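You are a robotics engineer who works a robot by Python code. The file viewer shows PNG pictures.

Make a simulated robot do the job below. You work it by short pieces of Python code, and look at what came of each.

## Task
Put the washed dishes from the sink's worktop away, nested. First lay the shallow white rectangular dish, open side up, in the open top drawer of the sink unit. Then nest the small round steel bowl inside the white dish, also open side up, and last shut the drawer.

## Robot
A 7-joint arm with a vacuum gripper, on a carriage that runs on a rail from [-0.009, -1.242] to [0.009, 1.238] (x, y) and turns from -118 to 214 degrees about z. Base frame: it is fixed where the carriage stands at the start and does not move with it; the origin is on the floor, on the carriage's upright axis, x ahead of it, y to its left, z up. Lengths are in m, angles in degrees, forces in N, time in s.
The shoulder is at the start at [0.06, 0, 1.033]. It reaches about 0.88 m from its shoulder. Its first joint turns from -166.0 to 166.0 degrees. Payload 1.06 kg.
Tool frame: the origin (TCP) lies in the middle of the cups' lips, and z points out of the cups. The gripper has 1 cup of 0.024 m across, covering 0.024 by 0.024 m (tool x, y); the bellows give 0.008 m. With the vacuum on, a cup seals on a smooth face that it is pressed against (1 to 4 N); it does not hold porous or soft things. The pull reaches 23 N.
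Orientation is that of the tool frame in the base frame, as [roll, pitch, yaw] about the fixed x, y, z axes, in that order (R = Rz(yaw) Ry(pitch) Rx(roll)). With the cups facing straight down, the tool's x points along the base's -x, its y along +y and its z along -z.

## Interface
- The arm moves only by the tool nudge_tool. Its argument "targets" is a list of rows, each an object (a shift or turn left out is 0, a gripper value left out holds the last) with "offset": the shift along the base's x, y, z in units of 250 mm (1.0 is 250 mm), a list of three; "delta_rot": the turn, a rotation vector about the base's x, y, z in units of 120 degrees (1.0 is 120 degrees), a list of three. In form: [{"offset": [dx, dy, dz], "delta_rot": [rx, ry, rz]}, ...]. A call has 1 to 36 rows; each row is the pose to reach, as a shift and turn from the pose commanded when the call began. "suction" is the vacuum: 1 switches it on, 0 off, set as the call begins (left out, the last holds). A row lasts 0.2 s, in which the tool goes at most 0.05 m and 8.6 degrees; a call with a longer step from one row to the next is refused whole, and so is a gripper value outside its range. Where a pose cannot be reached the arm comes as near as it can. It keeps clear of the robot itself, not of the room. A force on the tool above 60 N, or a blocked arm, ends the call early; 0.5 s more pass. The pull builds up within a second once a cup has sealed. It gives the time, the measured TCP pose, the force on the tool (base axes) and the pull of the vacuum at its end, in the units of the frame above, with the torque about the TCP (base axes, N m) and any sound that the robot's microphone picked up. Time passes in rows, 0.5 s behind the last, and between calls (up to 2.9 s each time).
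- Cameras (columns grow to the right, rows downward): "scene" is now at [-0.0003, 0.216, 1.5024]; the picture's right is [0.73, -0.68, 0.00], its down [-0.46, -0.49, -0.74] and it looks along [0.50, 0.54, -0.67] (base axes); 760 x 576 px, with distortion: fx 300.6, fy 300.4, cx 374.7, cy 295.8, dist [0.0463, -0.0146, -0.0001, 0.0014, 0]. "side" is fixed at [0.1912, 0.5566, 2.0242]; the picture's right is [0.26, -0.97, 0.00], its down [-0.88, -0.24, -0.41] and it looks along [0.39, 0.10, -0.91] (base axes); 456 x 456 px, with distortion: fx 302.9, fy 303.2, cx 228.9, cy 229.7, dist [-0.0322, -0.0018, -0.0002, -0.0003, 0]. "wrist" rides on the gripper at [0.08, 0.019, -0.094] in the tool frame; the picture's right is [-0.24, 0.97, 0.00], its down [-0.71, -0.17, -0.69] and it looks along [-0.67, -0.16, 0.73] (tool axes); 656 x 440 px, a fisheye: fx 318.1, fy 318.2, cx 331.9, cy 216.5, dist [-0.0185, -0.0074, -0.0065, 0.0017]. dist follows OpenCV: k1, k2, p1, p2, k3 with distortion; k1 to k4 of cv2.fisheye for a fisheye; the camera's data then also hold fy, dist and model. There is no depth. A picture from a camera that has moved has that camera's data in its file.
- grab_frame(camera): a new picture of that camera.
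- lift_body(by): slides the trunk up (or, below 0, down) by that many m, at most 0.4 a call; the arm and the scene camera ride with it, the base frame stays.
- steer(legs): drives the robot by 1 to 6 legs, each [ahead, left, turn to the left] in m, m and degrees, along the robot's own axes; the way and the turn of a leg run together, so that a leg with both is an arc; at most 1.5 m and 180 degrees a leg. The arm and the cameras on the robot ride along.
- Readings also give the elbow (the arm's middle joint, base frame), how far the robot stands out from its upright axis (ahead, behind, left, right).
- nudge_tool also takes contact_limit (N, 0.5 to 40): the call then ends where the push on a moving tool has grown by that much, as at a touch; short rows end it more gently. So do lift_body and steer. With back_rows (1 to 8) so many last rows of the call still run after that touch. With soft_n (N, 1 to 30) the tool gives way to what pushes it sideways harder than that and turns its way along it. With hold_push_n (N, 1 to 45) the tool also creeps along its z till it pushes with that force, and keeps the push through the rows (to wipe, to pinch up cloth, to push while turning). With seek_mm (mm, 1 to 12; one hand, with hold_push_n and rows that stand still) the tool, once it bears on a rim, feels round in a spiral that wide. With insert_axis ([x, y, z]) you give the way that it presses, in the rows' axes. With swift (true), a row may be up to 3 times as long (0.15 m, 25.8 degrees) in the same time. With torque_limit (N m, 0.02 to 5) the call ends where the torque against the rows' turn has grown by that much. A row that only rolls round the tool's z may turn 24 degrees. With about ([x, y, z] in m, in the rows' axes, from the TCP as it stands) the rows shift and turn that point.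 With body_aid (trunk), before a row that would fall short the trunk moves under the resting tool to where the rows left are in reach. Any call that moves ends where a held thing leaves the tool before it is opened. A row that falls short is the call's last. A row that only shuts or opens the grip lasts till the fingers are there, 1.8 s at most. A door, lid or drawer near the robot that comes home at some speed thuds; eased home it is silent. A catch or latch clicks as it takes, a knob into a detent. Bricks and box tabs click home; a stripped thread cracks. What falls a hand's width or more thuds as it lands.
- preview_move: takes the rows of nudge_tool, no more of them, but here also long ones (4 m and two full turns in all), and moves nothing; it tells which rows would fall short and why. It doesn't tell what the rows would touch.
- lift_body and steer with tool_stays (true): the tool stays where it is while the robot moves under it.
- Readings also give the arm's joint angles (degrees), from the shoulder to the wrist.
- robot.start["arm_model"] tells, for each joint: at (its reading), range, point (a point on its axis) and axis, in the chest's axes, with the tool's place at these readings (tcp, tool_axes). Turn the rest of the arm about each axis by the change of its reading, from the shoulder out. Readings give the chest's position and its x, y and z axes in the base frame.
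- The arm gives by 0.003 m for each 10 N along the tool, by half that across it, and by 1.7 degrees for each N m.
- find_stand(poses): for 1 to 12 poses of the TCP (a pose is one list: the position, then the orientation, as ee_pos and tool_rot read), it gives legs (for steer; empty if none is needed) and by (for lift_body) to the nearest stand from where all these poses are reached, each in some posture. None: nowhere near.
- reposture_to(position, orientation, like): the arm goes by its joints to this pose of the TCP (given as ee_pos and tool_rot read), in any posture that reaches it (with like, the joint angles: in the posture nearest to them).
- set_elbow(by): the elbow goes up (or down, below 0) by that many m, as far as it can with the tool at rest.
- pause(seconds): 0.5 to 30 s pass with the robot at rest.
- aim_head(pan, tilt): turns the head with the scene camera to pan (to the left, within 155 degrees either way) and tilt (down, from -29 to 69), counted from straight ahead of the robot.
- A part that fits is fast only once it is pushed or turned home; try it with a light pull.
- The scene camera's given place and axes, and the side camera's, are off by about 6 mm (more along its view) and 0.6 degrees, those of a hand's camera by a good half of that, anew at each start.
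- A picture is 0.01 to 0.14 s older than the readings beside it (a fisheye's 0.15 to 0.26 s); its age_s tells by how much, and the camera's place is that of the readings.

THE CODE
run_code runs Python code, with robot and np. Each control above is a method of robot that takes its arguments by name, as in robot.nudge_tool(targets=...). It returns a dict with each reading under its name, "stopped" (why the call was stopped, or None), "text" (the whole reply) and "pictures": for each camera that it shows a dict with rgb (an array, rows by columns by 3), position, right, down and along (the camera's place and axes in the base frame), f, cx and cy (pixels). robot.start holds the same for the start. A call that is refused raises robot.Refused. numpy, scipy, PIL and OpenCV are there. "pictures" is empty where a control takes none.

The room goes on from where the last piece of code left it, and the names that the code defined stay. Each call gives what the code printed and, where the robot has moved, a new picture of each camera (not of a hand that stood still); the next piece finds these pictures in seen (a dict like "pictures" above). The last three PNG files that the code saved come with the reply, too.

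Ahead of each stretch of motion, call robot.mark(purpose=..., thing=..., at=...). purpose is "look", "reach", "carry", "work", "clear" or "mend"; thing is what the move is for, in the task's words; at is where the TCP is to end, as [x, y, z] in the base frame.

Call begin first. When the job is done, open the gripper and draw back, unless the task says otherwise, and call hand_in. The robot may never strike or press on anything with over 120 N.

Request:
begin()

```text
The code runs in /workdir/runs/start0.
t: 0.0
ee_pos: [0.4459, 0.1398, 1.2119]
tool_rot: [-179.9, 0.0, 179.9]
force: [-1.5, -0.8, -0.9]
ft_torque: [-0.01, 0.02, 0.01]
pull: 0.1
joint angles: [16.4, 6.3, 40.4, 82.7, -4.1, 92.5, 23.6]
elbow: [0.1308, 0.0063, 1.3608]
trunk travel left (down, up): [-0.44, 0.15]
robot x, y, heading: [-0.0007, -0.0055, -0.2]
stands out: [0.496, 0.223, 1.449, 1.452]
chest position: [0.0003, -0.0001, 1.0321]
chest axes: [[1.0, 0.0, 0.0], [0.0, 1.0, 0.0], [0.0, 0.0, 1.0]]
head pan, tilt: [47.1, 42.4]
at 0 s; pictures: scene, wrist, side
```

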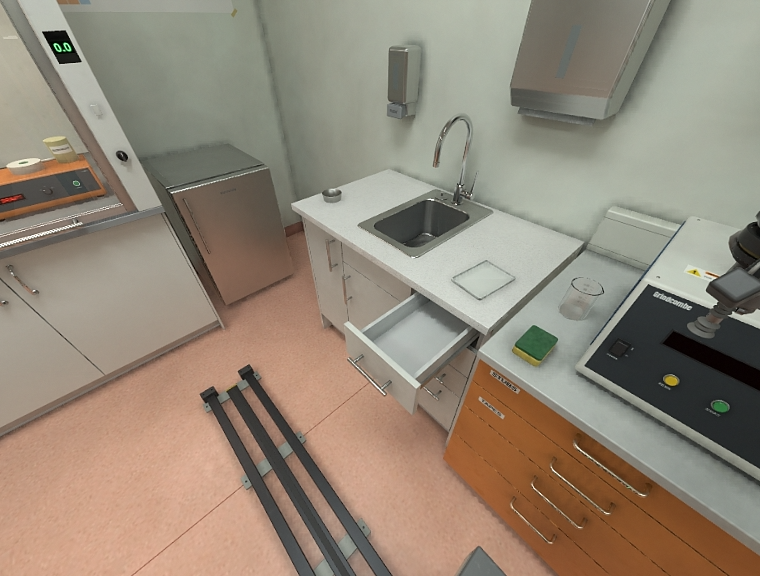

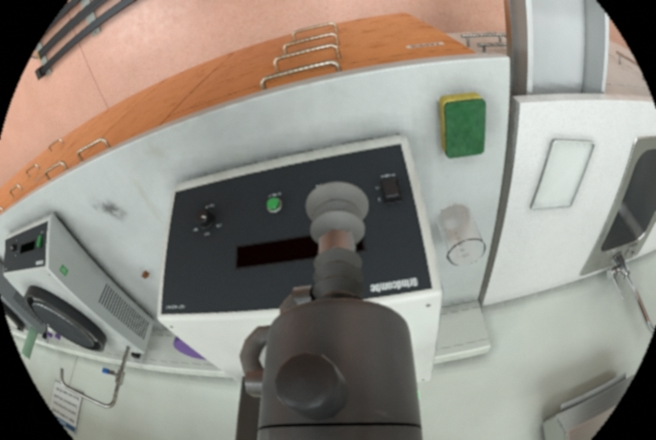

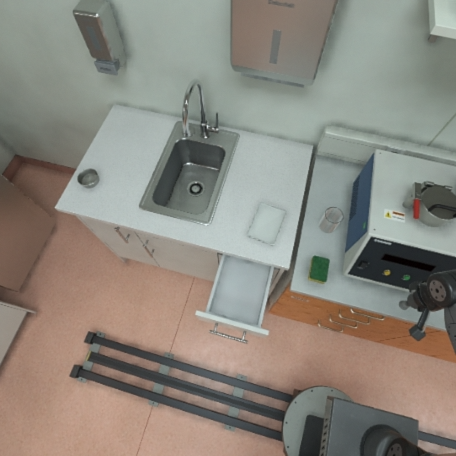

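```python
import numpy as np, cv2
from PIL import Image
s=robot.start
print(s.keys())
for k,v in s.items():
    if k not in('pictures',): print(k,v)
for c,p in s['pictures'].items():
    print(c,{k:v for k,v in p.items() if k!='rgb'})
def crop(p,box,sc,name):
    im=Image.fromarray(p['rgb'] if isinstance(p,dict) else p).crop(box)
    im=im.resize((im.width*sc,im.height*sc),Image.BICUBIC); im.save(name)
P0=s['pictures']
crop(P0['scene'],(280,150,620,430),3,'a.png')
crop(P0['side'],(40,90,340,360),4,'b.png')
```

```text
dict_keys(['stopped', 'text', 't', 'ee_pos', 'tool_rot', 'force', 'ft_torque', 'pull', 'joint angles', 'elbow', 'trunk travel left (down, up)', 'robot x, y, heading', 'stands out', 'chest position', 'chest axes', 'head pan, tilt', 'pictures', 'arm_model'])
stopped None
text t: 0.0
ee_pos: [0.4459, 0.1398, 1.2119]
tool_rot: [-179.9, 0.0, 179.9]
force: [-1.5, -0.8, -0.9]
ft_torque: [-0.01, 0.02, 0.01]
pull: 0.1
joint angles: [16.4, 6.3, 40.4, 82.7, -4.1, 92.5, 23.6]
elbow: [0.1308, 0.0063, 1.3608]
trunk travel left (down, up): [-0.44, 0.15]
robot x, y, heading: [-0.0007, -0.0055, -0.2]
stands out: [0.496, 0.223, 1.449, 1.452]
chest position: [0.0003, -0.0001, 1.0321]
chest axes: [[1.0, 0.0, 0.0], [0.0, 1.0, 0.0], [0.0, 0.0, 1.0]]
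head pan, tilt: [47.1, 42.4]
t 0.0
ee_pos [0.4459, 0.1398, 1.2119]
tool_rot [-179.9, 0.0, 179.9]
force [-1.5, -0.8, -0.9]
ft_torque [-0.01, 0.02, 0.01]
pull 0.1
joint angles [16.4, 6.3, 40.4, 82.7, -4.1, 92.5, 23.6]
elbow [0.1308, 0.0063, 1.3608]
trunk travel left (down, up) [-0.44, 0.15]
robot x, y, heading [-0.0007, -0.0055, -0.2]
stands out [0.496, 0.223, 1.449, 1.452]
chest position [0.0003, -0.0001, 1.0321]
chest axes [[1.0, 0.0, 0.0], [0.0, 1.0, 0.0], [0.0, 0.0, 1.0]]
head pan, tilt [47.1, 42.4]
arm_model {'at': [16.42, 6.27, 40.38, 82.66, -4.06, 92.5, 23.62], 'range': [[-164.0, 164.0], [-84.0, 118.0], [-147.0, 147.0], [2.0, 147.0], [-164.0, 164.0], [-115.0, 115.0], [-172.0, 172.0]], 'point': [[0.06, 0.0, -0.1637], [0.06, 0.0, 0.0], [0.0704, -0.0031, 0.0988], [0.1284, 0.0048, 0.3263], [0.2298, 0.0463, 0.3681], [0.4462, 0.1408, 0.3786], [0.4462, 0.1409, 0.3086]], 'axis': [[0.0, 0.0, -1.0], [0.2827, 0.9592, 0.0], [0.1048, -0.0309, 0.994], [-0.4023, 0.9128, 0.0708], [0.9154, 0.4, 0.0444], [-0.4004, 0.9163, 0.0], [0.0008, 0.0004, -1.0]], 'slides': [False, False, False, False, False, False, False], 'tcp': [0.4463, 0.1409, 0.1806], 'tool_axes': [[-1.0, 0.0003, -0.0008], [0.0003, 1.0, 0.0004], [0.0008, 0.0004, -1.0]]}
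scene {'position': array([-3.0000e-04,  2.1600e-01,  1.5024e+00]), 'right': array([ 0.7321, -0.6812,  0.    ]), 'down': array([-0.4594, -0.4937, -0.7384]), 'along': array([ 0.503 ,  0.5406, -0.6743]), 'f': 300.6, 'cx': 374.7, 'cy': 295.8, 'fy': 300.4, 'dist': array([ 0.0463, -0.0146, -0.0001,  0.0014,  0.    ]), 'model': 'radial', 'age_s': 0.024}
wrist {'position': array([0.368 , 0.1608, 1.308 ]), 'right': array([0.2355, 0.9719, 0.001 ]), 'down': array([ 0.7062, -0.1719,  0.6868]), 'along': array([ 0.6676, -0.161 , -0.7269]), 'f': 318.1, 'cx': 331.9, 'cy': 216.5, 'fy': 318.2, 'dist': array([-0.0185, -0.0074, -0.0065,  0.0017]), 'model': 'fisheye', 'age_s': 0.22}
side {'position': array([0.1912, 0.5566, 2.0242]), 'right': array([ 0.2579, -0.9662,  0.    ]), 'down': array([-0.8826, -0.2356, -0.4069]), 'along': array([ 0.3931,  0.1049, -0.9135]), 'f': 302.9, 'cx': 228.9, 'cy': 229.7, 'fy': 303.2, 'dist': array([-0.0322, -0.0018, -0.0002, -0.0003,  0.    ]), 'model': 'radial', 'age_s': 0.075}
at 0 s; pictures: a.png, b.png
```

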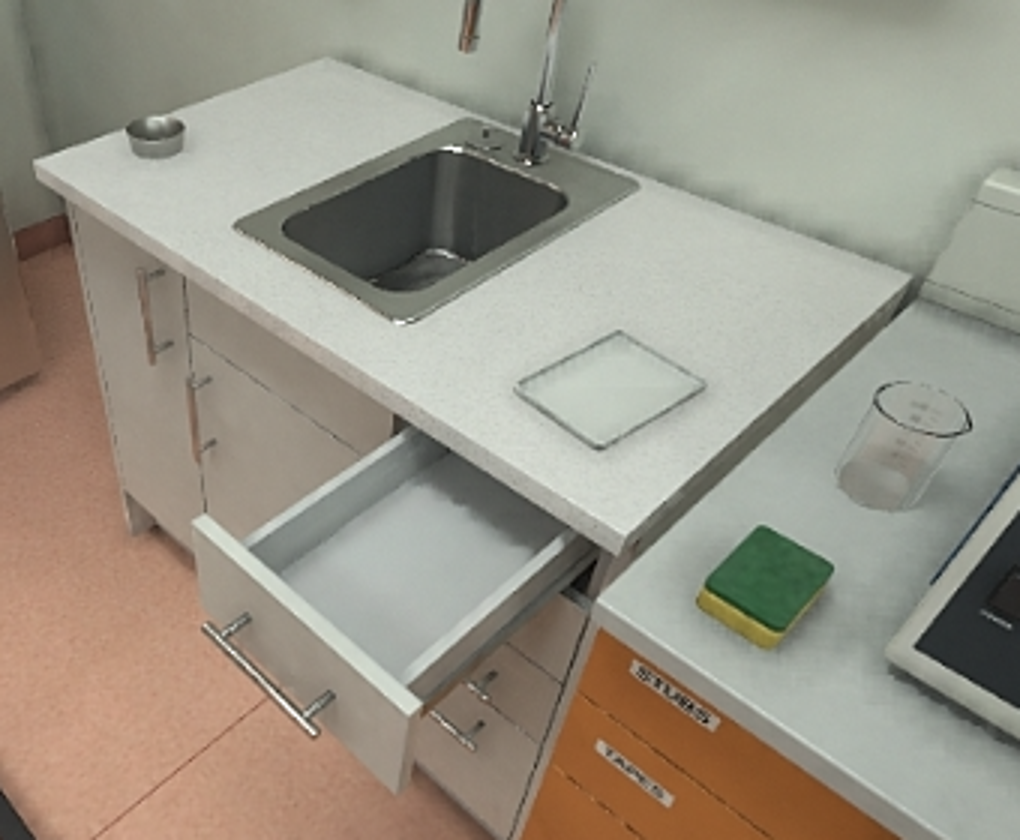

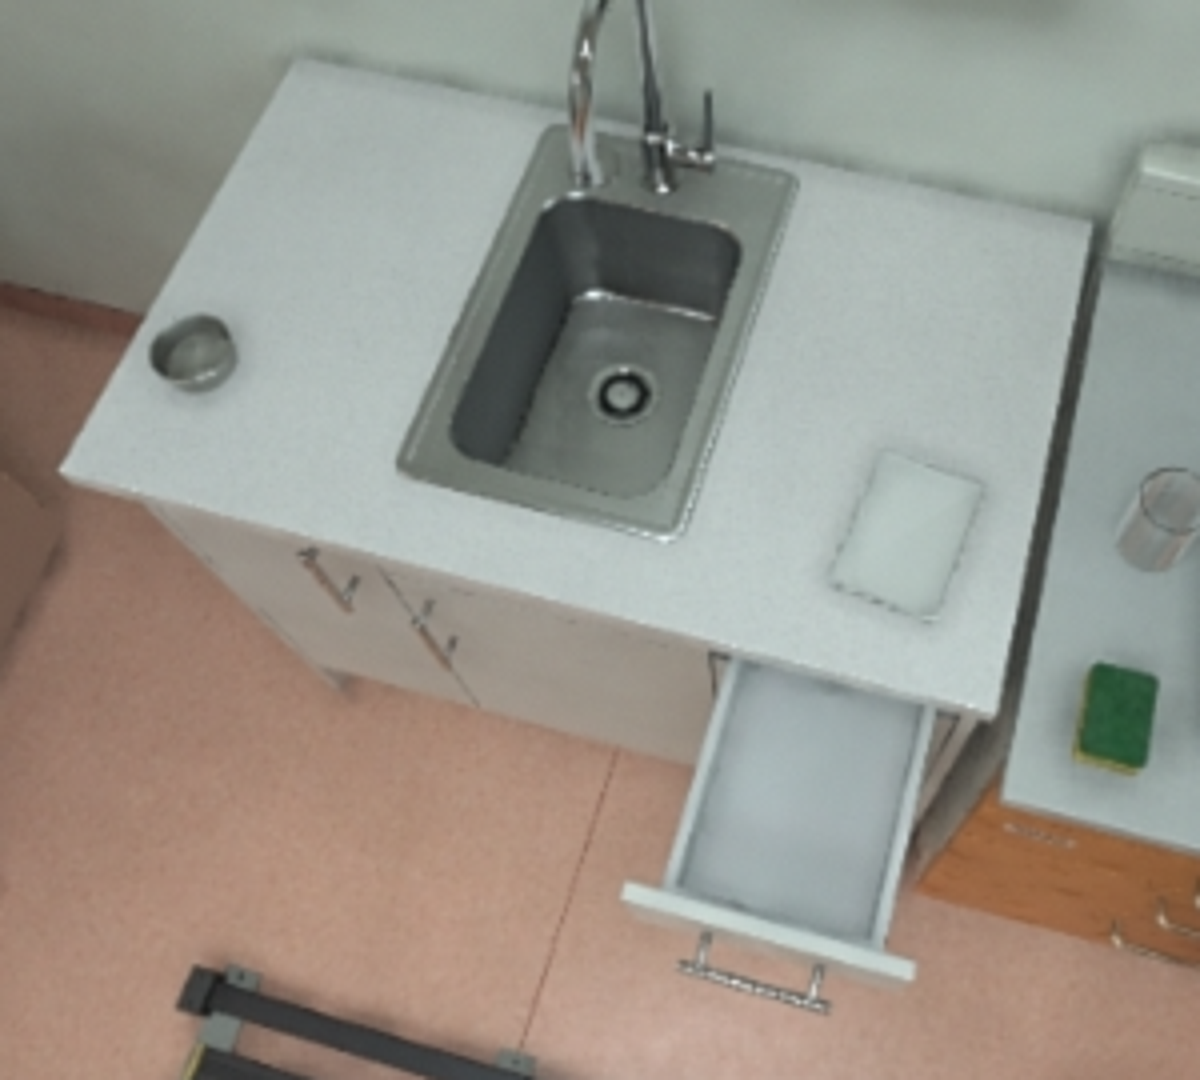

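```python
def KD(p): return np.array([[p['f'],0,p['cx']],[0,p['fy'],p['cy']],[0,0,1.]]),np.array(p['dist'],float)
def RC(p):
    R=np.array([p['right'],p['down'],p['along']],float).T
    u,_,v=np.linalg.svd(R); return u@v
def ray(p,uv):
    K,D=KD(p); a=np.array(uv,float).reshape(1,1,2)
    n=(cv2.fisheye.undistortPoints(a,K,D) if p['model']=='fisheye' else cv2.undistortPoints(a,K,D)).ravel()
    d=RC(p)@np.array([n[0],n[1],1]); return np.array(p['position'],float),d/np.linalg.norm(d)
def proj(p,X):
    K,D=KD(p); X=np.atleast_2d(np.array(X,float)); c=(X-p['position'])@RC(p)
    z=np.zeros(3)
    if p['model']=='fisheye': return cv2.fisheye.projectPoints(c.reshape(-1,1,3),z,z,K,D)[0].reshape(-1,2)
    return cv2.projectPoints(c,z,z,K,D)[0].reshape(-1,2)
def onz(p,uv,z):
    o,d=ray(p,uv); return o+d*(z-o[2])/d[2]
def tri(*obs):
    A=np.zeros((3,3));b=np.zeros(3);rs=[ray(p,uv) for p,uv in obs]
    for o,d in rs:
        M=np.eye(3)-np.outer(d,d);A+=M;b+=M@o
    X=np.linalg.solve(A,b)
    return X,[float(np.linalg.norm(np.cross(X-o,d))) for o,d in rs]
def un(box,sc): return lambda u,v:((u+.5)/sc-.5+box[0],(v+.5)/sc-.5+box[1])
a=un((280,150),3); b=un((40,90),4)
np.set_printoptions(precision=4,suppress=True)
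pts={'wt FL':((34,161),(60,469)),'wt BL':((327,57),(298,58)),'wt BR':((912,274),(1092,222)),'wt FR':((624,537),(996,711)),
'dish FL':((516,387),(832,584)),'dish BL':((619,331),(885,451)),'dish BR':((706,383),(985,482)),'dish FR':((599,447),(936,620)),
'bowl':((156,127),(193,349)),'front TL outer':((193,521),(623,898)),'front TR outer':((413,714),(914,978)),'front TL in':((205,514),(626,883)),'front TR in':((422,704),(914,962)),
'handle L':((205,626),(680,965)),'handle R':((316,735),(829,1007))}
for k,(u,v) in pts.items():
    X,e=tri((P0['scene'],a(*u)),(P0['side'],b(*v))); print(k,X,np.round(e,4))
crop(P0['wrist'],(456,0,656,300),4,'a.png')
crop(P0['scene'],(440,245,530,315),10,'b.png')
crop(P0['scene'],(305,175,360,215),16,'c.png')
```

```text
wt FL [0.6007 1.4374 0.8827] [0.0096 0.0096]
wt BL [1.213  1.4242 0.8907] [0.0116 0.0116]
wt BR [1.2065 0.4095 0.8922] [0.01 0.01]
wt FR [0.5927 0.4136 0.8797] [0.0075 0.0075]
dish FL [0.6769 0.5995 0.8971] [0.009 0.009]
dish BL [0.839  0.58   0.8997] [0.0095 0.0095]
dish BR [0.8332 0.4703 0.8926] [0.0089 0.0089]
dish FR [0.6668 0.4904 0.8917] [0.0078 0.0078]
bowl [0.7591 1.3361 0.9215] [0.0104 0.0104]
front TL outer [0.3336 0.7197 0.8469] [0.0086 0.0086]
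front TR outer [0.333  0.4362 0.8467] [0.0087 0.0087]
front TL in [0.3486 0.7209 0.8449] [0.0093 0.0093]
front TR in [0.3475 0.4387 0.8424] [0.0088 0.0088]
handle L [0.2936 0.6567 0.7771] [0.0074 0.0074]
handle R [0.294  0.5045 0.7717] [0.0082 0.0082]
at 0 s; pictures: a.png, b.png, c.png
```

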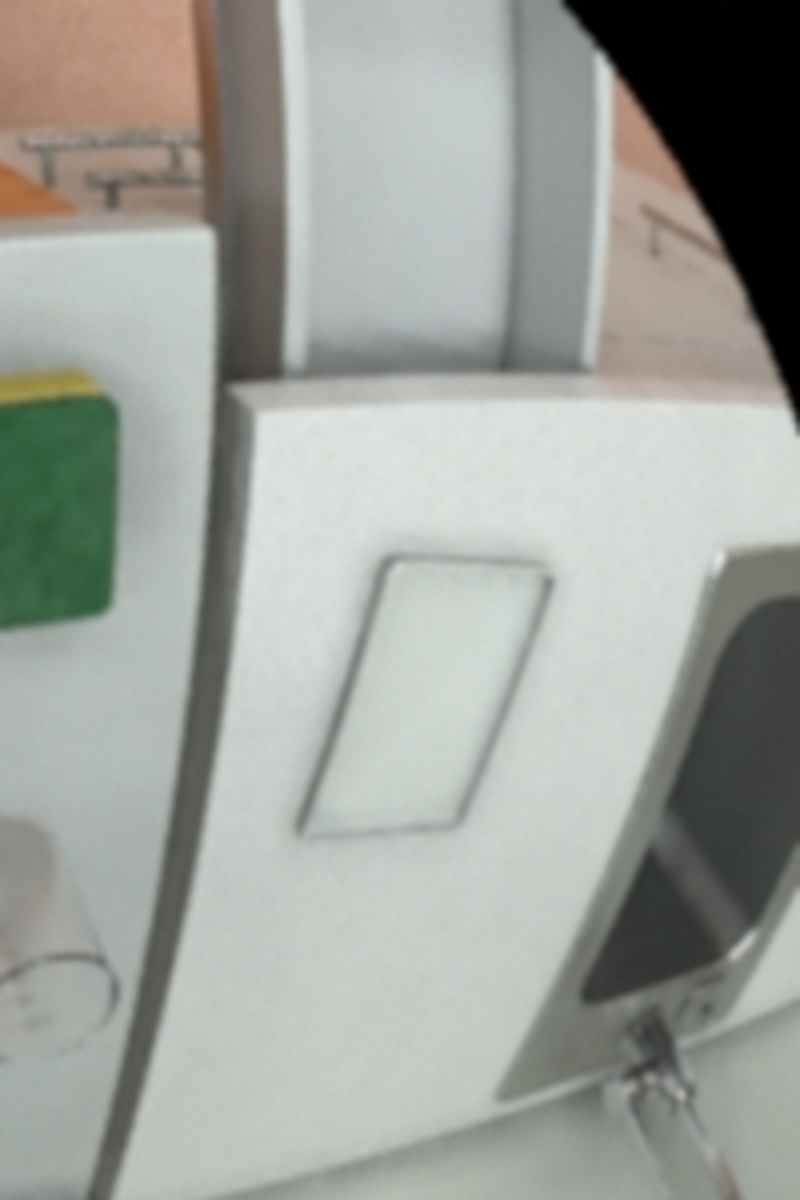

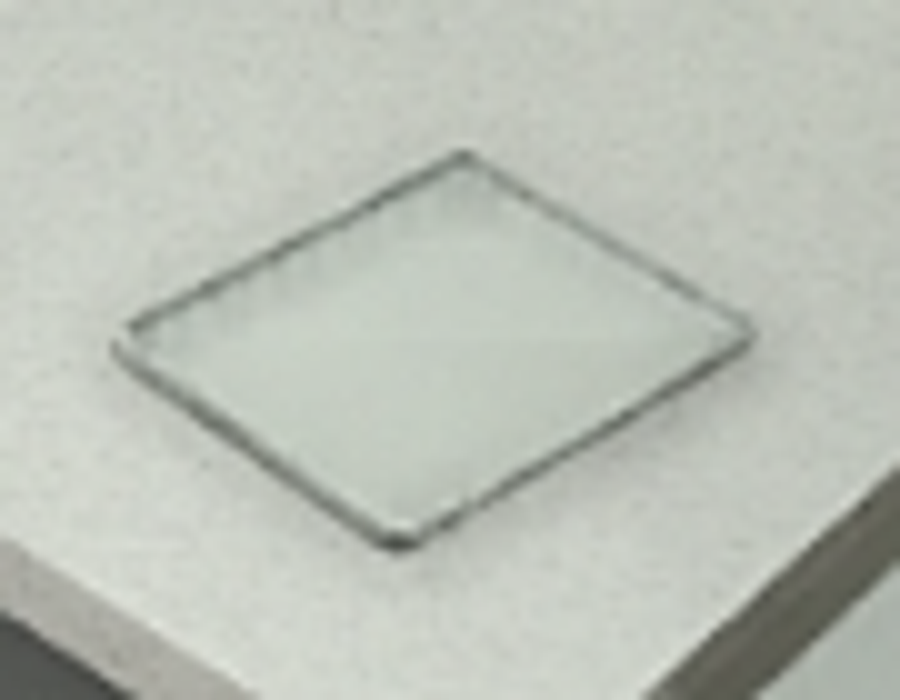

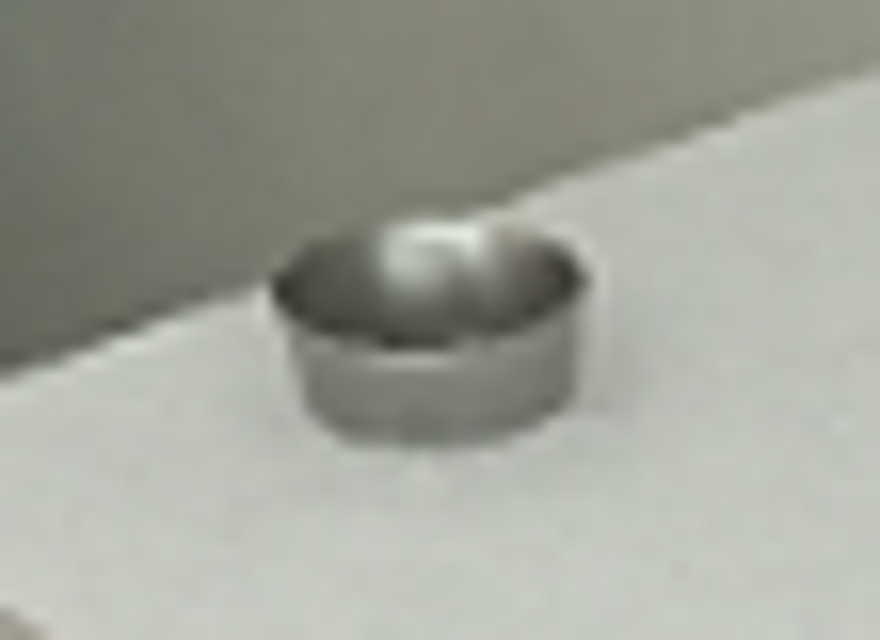

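```python
from scipy.spatial.transform import Rotation as Rot
from scipy.optimize import least_squares
AM=s['arm_model']
def fk(q,full=False):
    R=np.eye(3);t=np.zeros(3);ps=[]
    for i in range(7):
        ax=np.array(AM['axis'][i]);ax=ax/np.linalg.norm(ax);p=np.array(AM['point'][i])
        ps.append(R@p+t)
        Ri=Rot.from_rotvec(ax*np.radians(q[i]-AM['at'][i])).as_matrix()
        t=R@(p-Ri@p)+t;R=R@Ri
    T=R@np.array(AM['tcp'])+t;A=R@np.array(AM['tool_axes']).T
    return (T,A,ps) if full else (T,A)
for q4 in (2,5,10,15,20,25,30,40,60,120,147):
    q=list(AM['at']);q[3]=q4
    T,A,ps=fk(q,True);print(q4,np.linalg.norm(ps[5]-ps[1]),np.linalg.norm(T-ps[5]))
for pose in ([0.754,0.535,0.89,180,0,180],[0.72,0.535,0.89,180,0,180],[0.759,1.336,0.89,180,0,180],[0.47,0.578,0.73,180,0,180]):
    try: print(pose,robot.find_stand(poses=[pose])['text'])
    except Exception as e: print(pose,e)
crop(P0['side'],(256,256,456,456),5,'a.png')
crop(P0['scene'],(660,200,760,360),6,'b.png')
crop(P0['wrist'],(260,150,420,320),6,'c.png')
print(proj(P0['side'],s['ee_pos']),proj(P0['scene'],s['ee_pos']),proj(P0['wrist'],s['ee_pos']))
```

```text
2 0.680204692062297 0.19800005050504405
5 0.6815981398916864 0.19800005050504407
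10 0.6828827394607434 0.19800005050504407
15 0.6828681637964304 0.19800005050504407
20 0.6815544406912143 0.19800005050504407
25 0.6789440751318861 0.19800005050504407
30 0.6750420446207681 0.19800005050504396
40 0.6633952009836259 0.19800005050504407
60 0.6250918745096722 0.19800005050504396
120 0.40382847551885137 0.19800005050504405
147 0.2642520191765302 0.19800005050504402
[0.754, 0.535, 0.89, 180, 0, 180] legs: None
by: None
[0.72, 0.535, 0.89, 180, 0, 180] legs: None
by: None
[0.759, 1.336, 0.89, 180, 0, 180] legs: None
by: None
[0.47, 0.578, 0.73, 180, 0, 180] legs: [[0.0018, 0.2307, 0.0]]
by: 0.0
[[404.0755 306.027 ]] [[685.6819 334.4283]] [[326.4165 197.7934]]
at 0 s; pictures: scene, wrist, side, a.png, b.png, c.png
```

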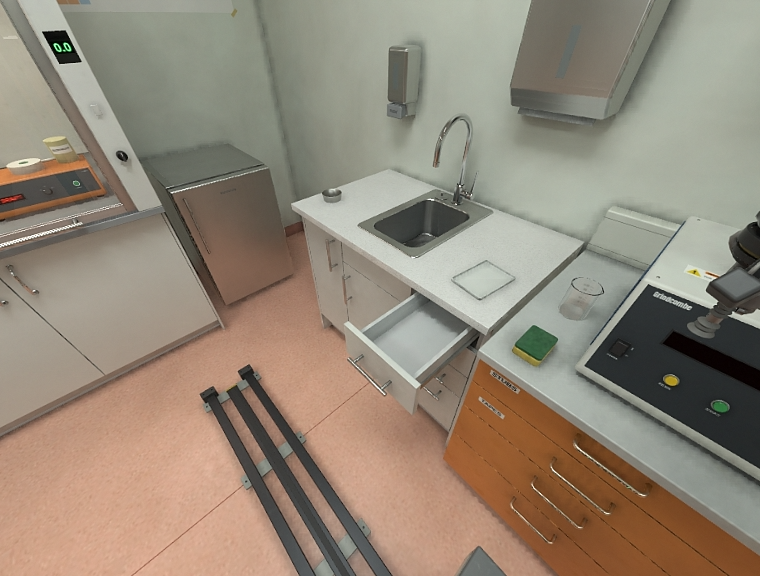

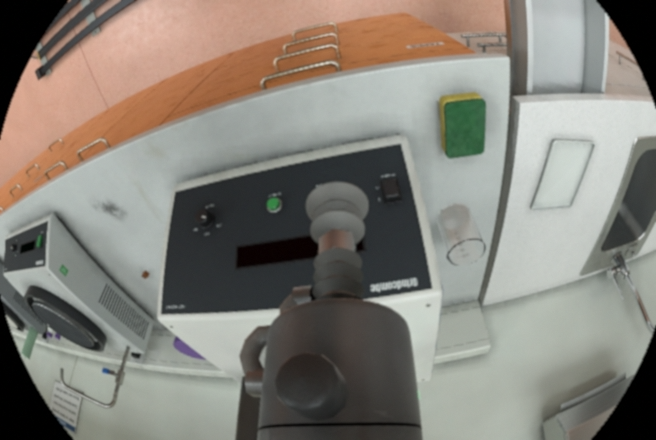

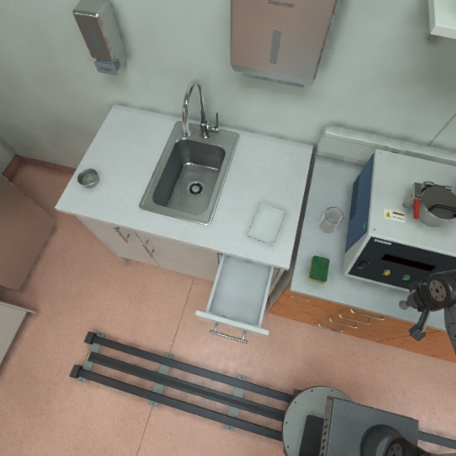

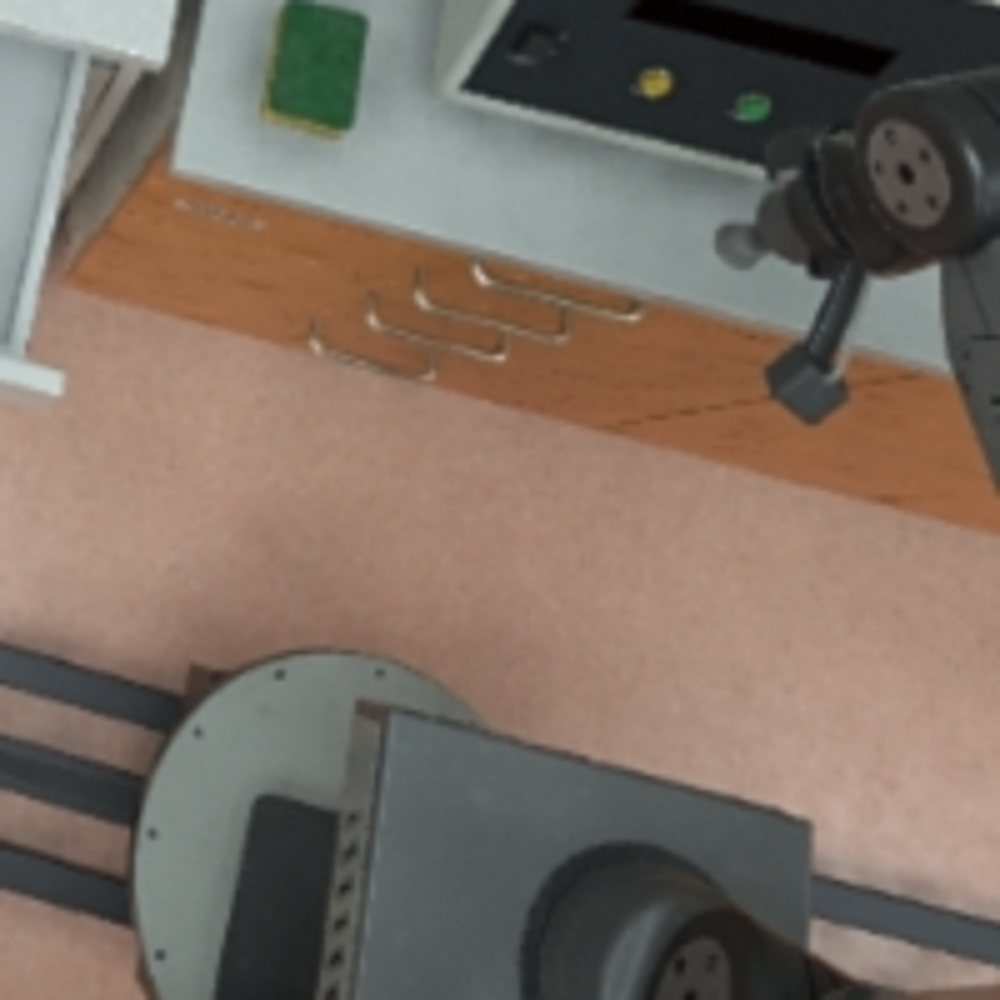

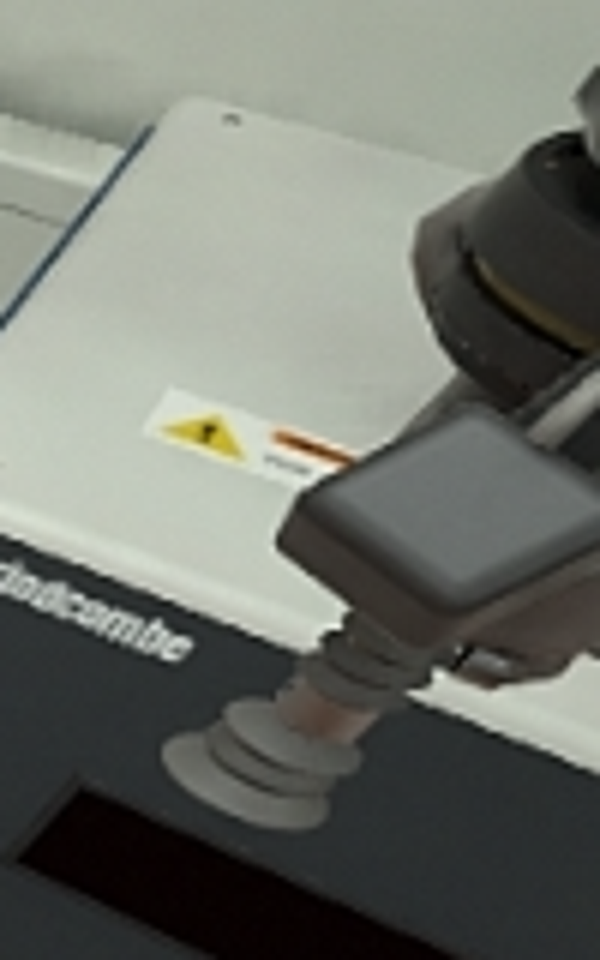

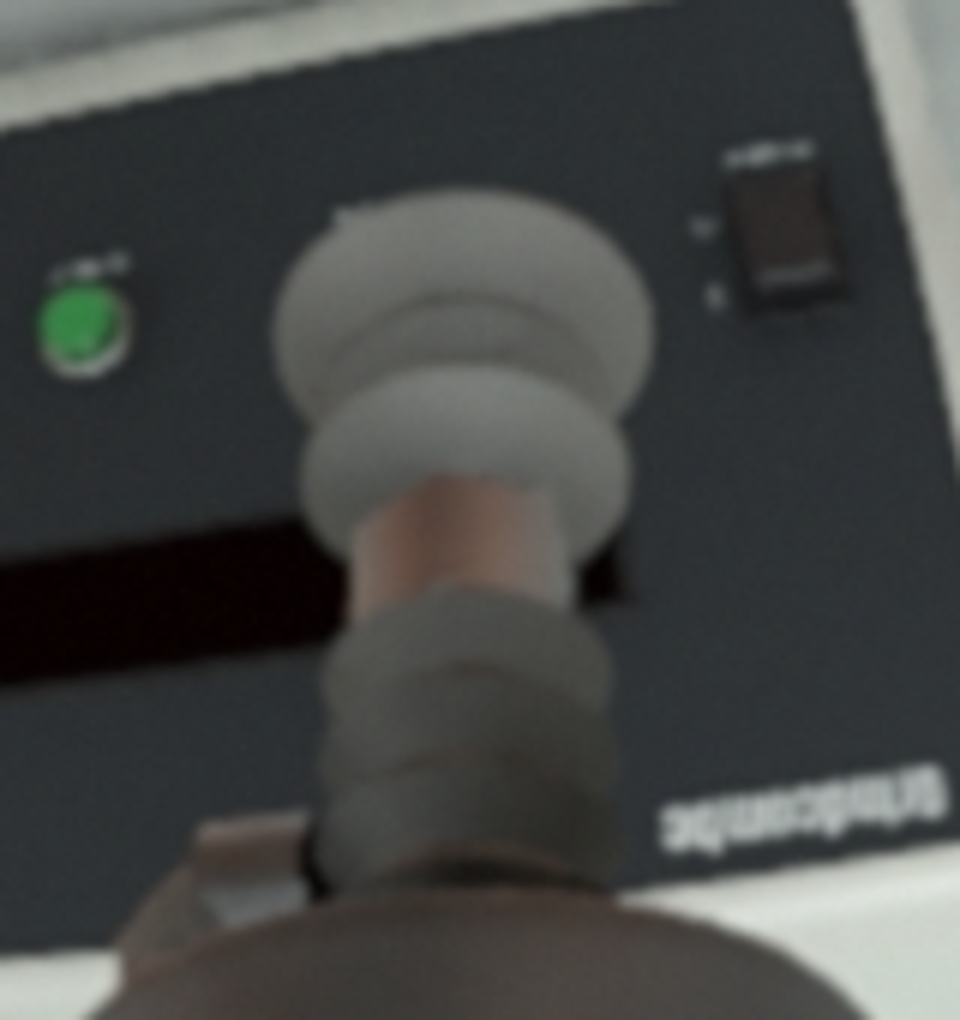

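```python
def avg(cam,n=6):
    ps=[robot.grab_frame(camera=cam)['pictures'][cam] for _ in range(n)]
    p=dict(ps[0]);p['rgb']=np.mean([q['rgb'].astype(float) for q in ps],0).round().astype(np.uint8);return p
ee=np.array(s['ee_pos'])
for x in (0.70,0.72,0.73,0.74,0.75):
    d=(np.array([x,0,0.85])-ee)/0.25
    print(x,robot.preview_move(targets=[{'offset':d.tolist()}])['text'])
def rpy(R): return Rot.from_matrix(R).as_euler('xyz',degrees=True)
Rd=np.diag([-1.,1,-1])
def lean(deg,az=0):
    ax=np.array([np.sin(np.radians(az)),-np.cos(np.radians(az)),0])
    return Rot.from_rotvec(ax*np.radians(deg)).as_matrix()
for x in (0.68,0.70,0.71,0.73,0.75):
  for l in (0,5,10,15):
    r=robot.find_stand(poses=[[x,0.535,0.89]+rpy(lean(l)@Rd).tolist()]);print(x,l,r['legs'],r['by'])
```

```text
0.7 every row is in reach
0.72 every row is in reach
0.73 every row is in reach
0.74 every row is in reach
0.75 would fall short: row 1 (row 1: the arm is stretched; short by 0.013 m and 0.0 degrees; no clear posture reaches the last pose from here; it does with the tool turned by [21.0, -21.0, 0.0] degrees about the base axes; with body_aid the robot looks for a place from which the rows are in reach)
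0.68 0 [[0.0035, 0.4528, 0.0]] 0.0
0.68 5 [[0.0035, 0.4528, 0.0]] 0.0
0.68 10 [[0.0035, 0.4528, 0.0]] 0.0
0.68 15 [[0.0035, 0.4528, 0.0]] 0.0
0.7 0 [[0.0035, 0.4528, 0.0]] 0.0
0.7 5 [[0.0035, 0.4528, 0.0]] 0.0
0.7 10 [[0.0035, 0.4528, 0.0]] 0.0
0.7 15 [[0.0035, 0.4528, 0.0]] 0.0
0.71 0 [[0.004, 0.5175, 0.0]] 0.0
0.71 5 [[0.0035, 0.4528, 0.0]] 0.0
0.71 10 [[0.0035, 0.4528, 0.0]] 0.0
0.71 15 [[0.0035, 0.4528, 0.0]] 0.0
0.73 0 None None
0.73 5 None None
0.73 10 [[0.0035, 0.4528, 0.0]] 0.0
0.73 15 [[0.0035, 0.4528, 0.0]] 0.0
0.75 0 None None
0.75 5 None None
0.75 10 None None
0.75 15 [[0.0035, 0.4528, 0.0]] 0.0
at 0 s; pictures: scene, wrist, side
```

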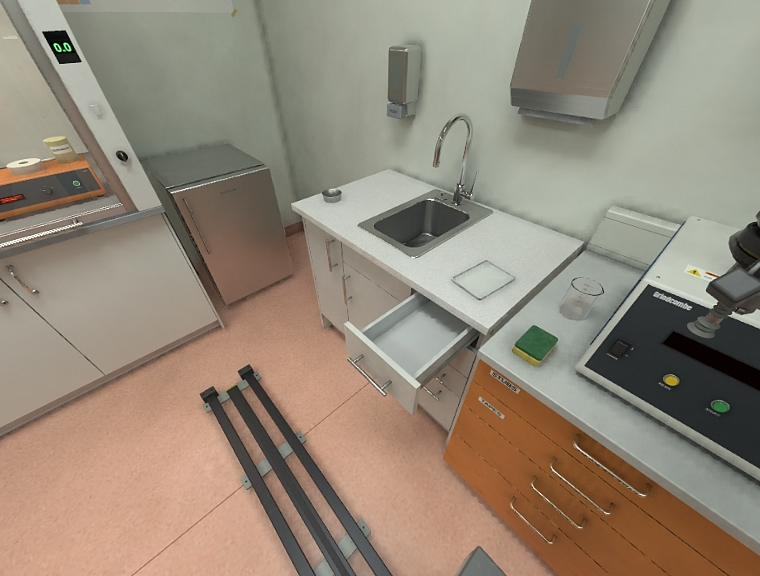

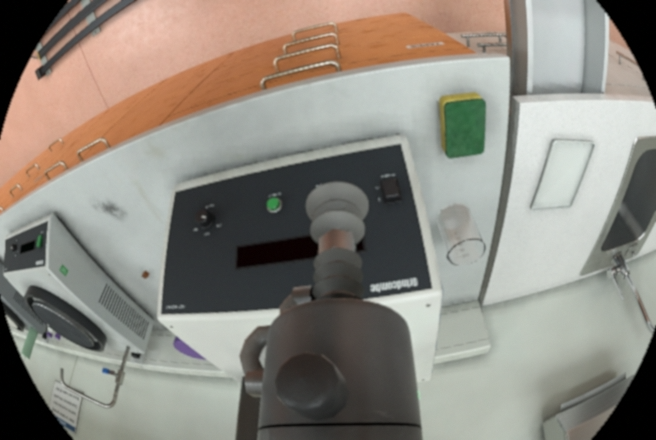

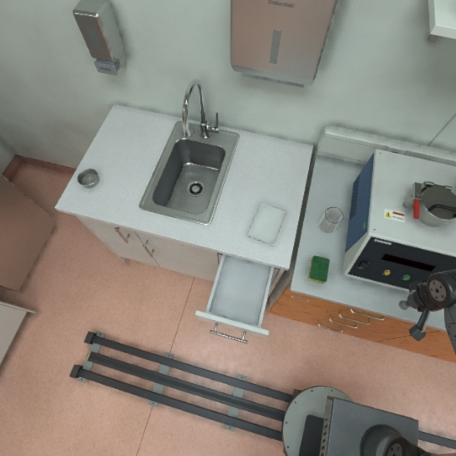

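```python
w=un((456,0),4); sd=un((440,245),10); s5=un((256,256),5); s6=un((660,200),6); w6=un((260,150),6); sb=un((305,175),16)
V={'sc0':('scene',P0['scene']),'si':('side',P0['side']),'w0':('wrist',P0['wrist'])}
OBS={}
for k,(u,v) in pts.items(): OBS[k]={'sc0':a(*u),'si':b(*v)}
OBS['bowl']['sc0']=sb(430,285)
OBS['dish FL'].update(sc0=sd(112,338),w0=w(551,565))
OBS['dish BL'].update(sc0=sd(464,150),w0=w(461,824))
OBS['dish BR'].update(sc0=sd(757,328),w0=w(300,836))
OBS['dish FR'].update(sc0=sd(398,541),w0=w(391,557))
OBS['wt FR']['w0']=w(256,412)
OBS['green']={'sc0':(720.3,406.5),'si':s5(752,108),'w0':w6(79,325)}
OBS['bench']={'sc0':a(597,599),'si':s5(172,169),'w0':w(216,232)}
FIX={'tcp0':(np.array([0.4462,0.1405,1.2125]),{'sc0':s6(245,782),'si':s5(735,246),'w0':w6(464,328)})}
def corr(p,x):
    R=RC(p);q=dict(p);q['position']=np.array(p['position'])+R@x[:3]
    R2=R@Rot.from_rotvec(x[3:]).as_matrix();q['right'],q['down'],q['along']=R2.T;return q
CAMS=['scene','side','wrist']
SIG={'scene':[.005,.005,.008]+[np.radians(.5)]*3,'side':[.005,.005,.008]+[np.radians(.5)]*3,'wrist':[.003,.003,.004]+[np.radians(.3)]*3}
LEVEL=[['wt FL','wt BL','wt BR','wt FR'],['dish FL','dish BL','dish BR','dish FR'],['handle L','handle R'],['front TL outer','front TR outer','front TL in','front TR in']]
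ZFIX={}
def bundle(show=True):
    names=list(OBS);X0=np.array([tri(*[(V[v][1],uv) for v,uv in OBS[n].items()])[0] for n in names])
    def res(x,det=False):
        C={c:x[6*i:6*i+6] for i,c in enumerate(CAMS)};X=dict(zip(names,x[18:].reshape(-1,3)))
        PV={v:corr(p,C[c]) for v,(c,p) in V.items()};r=[];D={}
        for c in CAMS:r+=list(C[c]/SIG[c])
        for n in names:
            for v,uv in OBS[n].items(): e=proj(PV[v],X[n])[0]-uv;r+=list(e/0.6);D[n,v]=e
        for n,(Y,o) in FIX.items():
            for v,uv in o.items(): e=proj(PV[v],Y)[0]-uv;r+=list(e/(3 if v[0]=='w' else 1));D[n,v]=e
        for g in LEVEL:
            z=np.array([X[n][2] for n in g]);r+=list((z-z.mean())/0.001)
        for n,z in ZFIX.items(): r.append((X[n][2]-z)/0.0015)
        return (C,X,D) if det else np.array(r)
    o=least_squares(res,np.r_[np.zeros(18),X0.ravel()],loss='soft_l1',f_scale=2,x_scale=0.01)
    C,X,D=res(o.x,True);sg=np.sqrt(np.diag(np.linalg.inv(o.jac.T@o.jac)))[18:].reshape(-1,3)
    if show:
        for c in CAMS:print(c,C[c][:3],np.degrees(C[c][3:]))
        for i,n in enumerate(names):print(n,X[n],sg[i],[round(float(np.linalg.norm(D[n,v])),1) for v in OBS[n]])
        for n in FIX:print(n,[D[n,v] for v in FIX[n][1]])
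    return C,X
C,X=bundle()
si=corr(P0['side'],C['side']);sc=corr(P0['scene'],C['scene'])
print('box corner',tri((si,s5(388,712)),(sc,(478,546))))
for z in (0.7,0.75,0.8): print(z,onz(si,s5(388,712),z),onz(si,s5(810,823),z))
```

```text
scene [-0.007   0.0017  0.0052] [-0.3246 -0.3601  0.1939]
side [0.0012 0.0005 0.0024] [-0.0497  0.1637  0.0427]
wrist [-0.0029 -0.0019  0.    ] [ 0.1238 -0.0394 -0.0936]
wt FL [0.5968 1.4412 0.873 ] [0.0074 0.014  0.0062] [0.1, 0.1]
wt BL [1.2174 1.4346 0.873 ] [0.0137 0.0149 0.0062] [0.1, 0.1]
wt BR [1.2149 0.4123 0.8731] [0.0108 0.0044 0.0061] [0.3, 0.3]
wt FR [0.5881 0.4159 0.873 ] [0.0043 0.0029 0.006 ] [0.4, 0.5, 0.1]
dish FL [0.6745 0.6038 0.8856] [0.005  0.0046 0.0054] [0.6, 0.5, 0.2]
dish BL [0.8412 0.5854 0.8861] [0.0066 0.0046 0.0054] [0.3, 0.7, 0.6]
dish BR [0.8272 0.4709 0.8852] [0.0063 0.0036 0.0054] [0.2, 0.8, 0.5]
dish FR [0.6602 0.4917 0.8854] [0.0048 0.0035 0.0054] [0.2, 0.8, 0.3]
bowl [0.7578 1.3438 0.9072] [0.009  0.0137 0.0082] [0.1, 0.1]
front TL outer [0.3285 0.7206 0.8419] [0.0039 0.0055 0.0057] [0.2, 0.3]
front TR outer [0.3283 0.4376 0.8419] [0.0032 0.003  0.0057] [0.2, 0.3]
front TL in [0.3429 0.7208 0.8418] [0.0039 0.0056 0.0057] [0.3, 0.4]
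front TR in [0.3412 0.4393 0.8417] [0.0033 0.0031 0.0057] [0.3, 0.4]
handle L [0.288  0.6579 0.7729] [0.0038 0.0053 0.0072] [0.3, 0.3]
handle R [0.2872 0.5047 0.7727] [0.0035 0.0039 0.0072] [0.2, 0.2]
green [0.6252 0.0111 0.9761] [0.0047 0.0025 0.0051] [0.1, 0.2, 0.2]
bench [0.5075 0.3936 0.8757] [0.0036 0.0027 0.0057] [0.4, 0.9, 0.5]
tcp0 [array([-0.4016,  0.2248]), array([0.303 , 0.5468]), array([-1.0114,  0.3057])]
box corner (array([0.1771, 0.1808, 0.862 ]), [0.0005832392244147345, 0.0005832392244147218])
0.7 [0.1746 0.129  0.7   ] [ 0.1764 -0.1984  0.7   ]
0.75 [0.1753 0.1451 0.75  ] [ 0.177  -0.1699  0.75  ]
0.8 [0.1759 0.1612 0.8   ] [ 0.1775 -0.1414  0.8   ]
at 0 s; pictures: none, as the robot has not moved
```

```python
robot.mark(purpose='reach',thing='shallow white rectangular dish',at=[0.747,0.538,0.878])
r=robot.steer(legs=[[0.004,0.538,0]]);print(r['text'])
r=robot.aim_head(pan=-8,tilt=45);print(r['text'])
last=r
```

```text
t: 3.3
ee_pos: [0.4517, 0.6806, 1.213]
tool_rot: [180.0, 0.0, 179.8]
force: [-1.0, 0.1, 1.1]
ft_torque: [-0.01, 0.03, -0.04]
pull: 0.0
joint angles: [16.4, 6.3, 40.4, 82.7, -4.1, 92.5, 23.6]
elbow: [0.1328, 0.544, 1.36]
trunk travel left (down, up): [-0.44, 0.15]
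robot x, y, heading: [0.0061, 0.5391, -0.2]
stands out: [0.496, 0.223, 0.908, 1.993]
chest position: [0.004, 0.5411, 1.033]
chest axes: [[1.0, -0.0031, 0.0], [0.0031, 1.0, -0.0001], [0.0, 0.0001, 1.0]]
head pan, tilt: [47.1, 42.4]
t: 5.0
ee_pos: [0.4517, 0.6809, 1.2131]
tool_rot: [180.0, 0.0, 179.8]
force: [-1.3, -0.3, -0.4]
ft_torque: [0.04, -0.01, -0.01]
pull: 0.1
joint angles: [16.4, 6.3, 40.4, 82.7, -4.1, 92.5, 23.6]
elbow: [0.1351, 0.5503, 1.3578]
trunk travel left (down, up): [-0.44, 0.15]
robot x, y, heading: [0.0061, 0.5395, -0.2]
stands out: [0.496, 0.223, 0.908, 1.993]
chest position: [0.004, 0.5414, 1.033]
chest axes: [[1.0, -0.0031, 0.0], [0.0031, 1.0, 0.0], [0.0, 0.0, 1.0]]
head pan, tilt: [-7.9, 45.0]
at 5 s; pictures: scene, wrist, side
```

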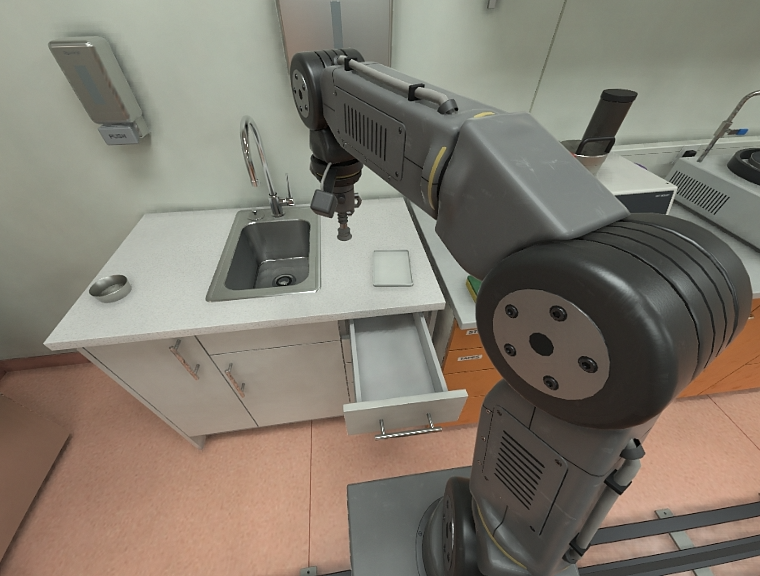

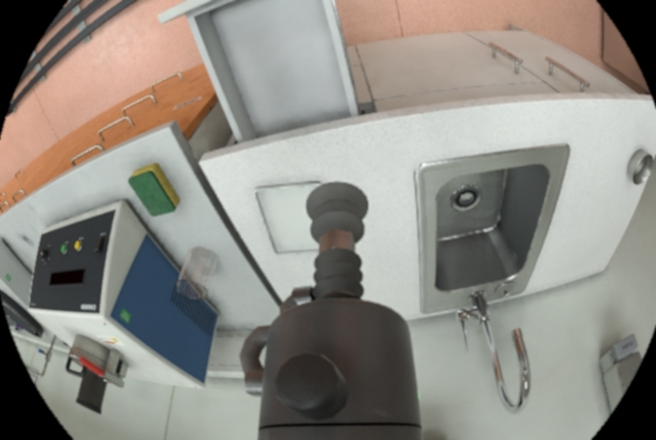

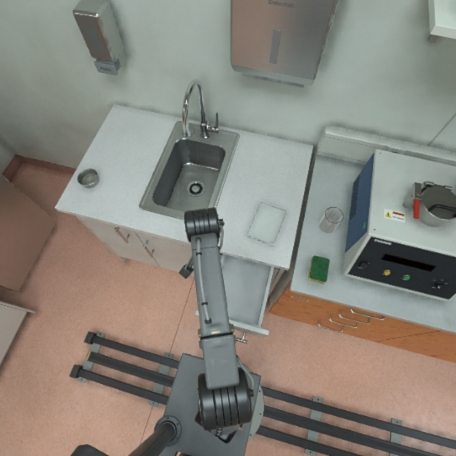

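```python
P1=dict(seen)
crop(P1['scene'],(320,190,480,450),5,'a.png')
crop(P1['scene'],(35,200,165,360),7,'b.png')
crop(P1['wrist'],(150,0,390,270),5,'c.png')
print({k:v for k,v in P1['scene'].items() if k!='rgb'})
```

```text
{'position': array([0.0295, 0.6812, 1.4985]), 'right': array([-0.1408, -0.99  ,  0.    ]), 'down': array([-0.7001,  0.0996, -0.707 ]), 'along': array([ 0.7   , -0.0996, -0.7072]), 'f': 300.6, 'cx': 374.7, 'cy': 295.8, 'fy': 300.4, 'dist': array([ 0.0463, -0.0146, -0.0001,  0.0014,  0.    ]), 'model': 'radial', 'age_s': 0.03}
at 5 s; pictures: a.png, b.png, c.png
```

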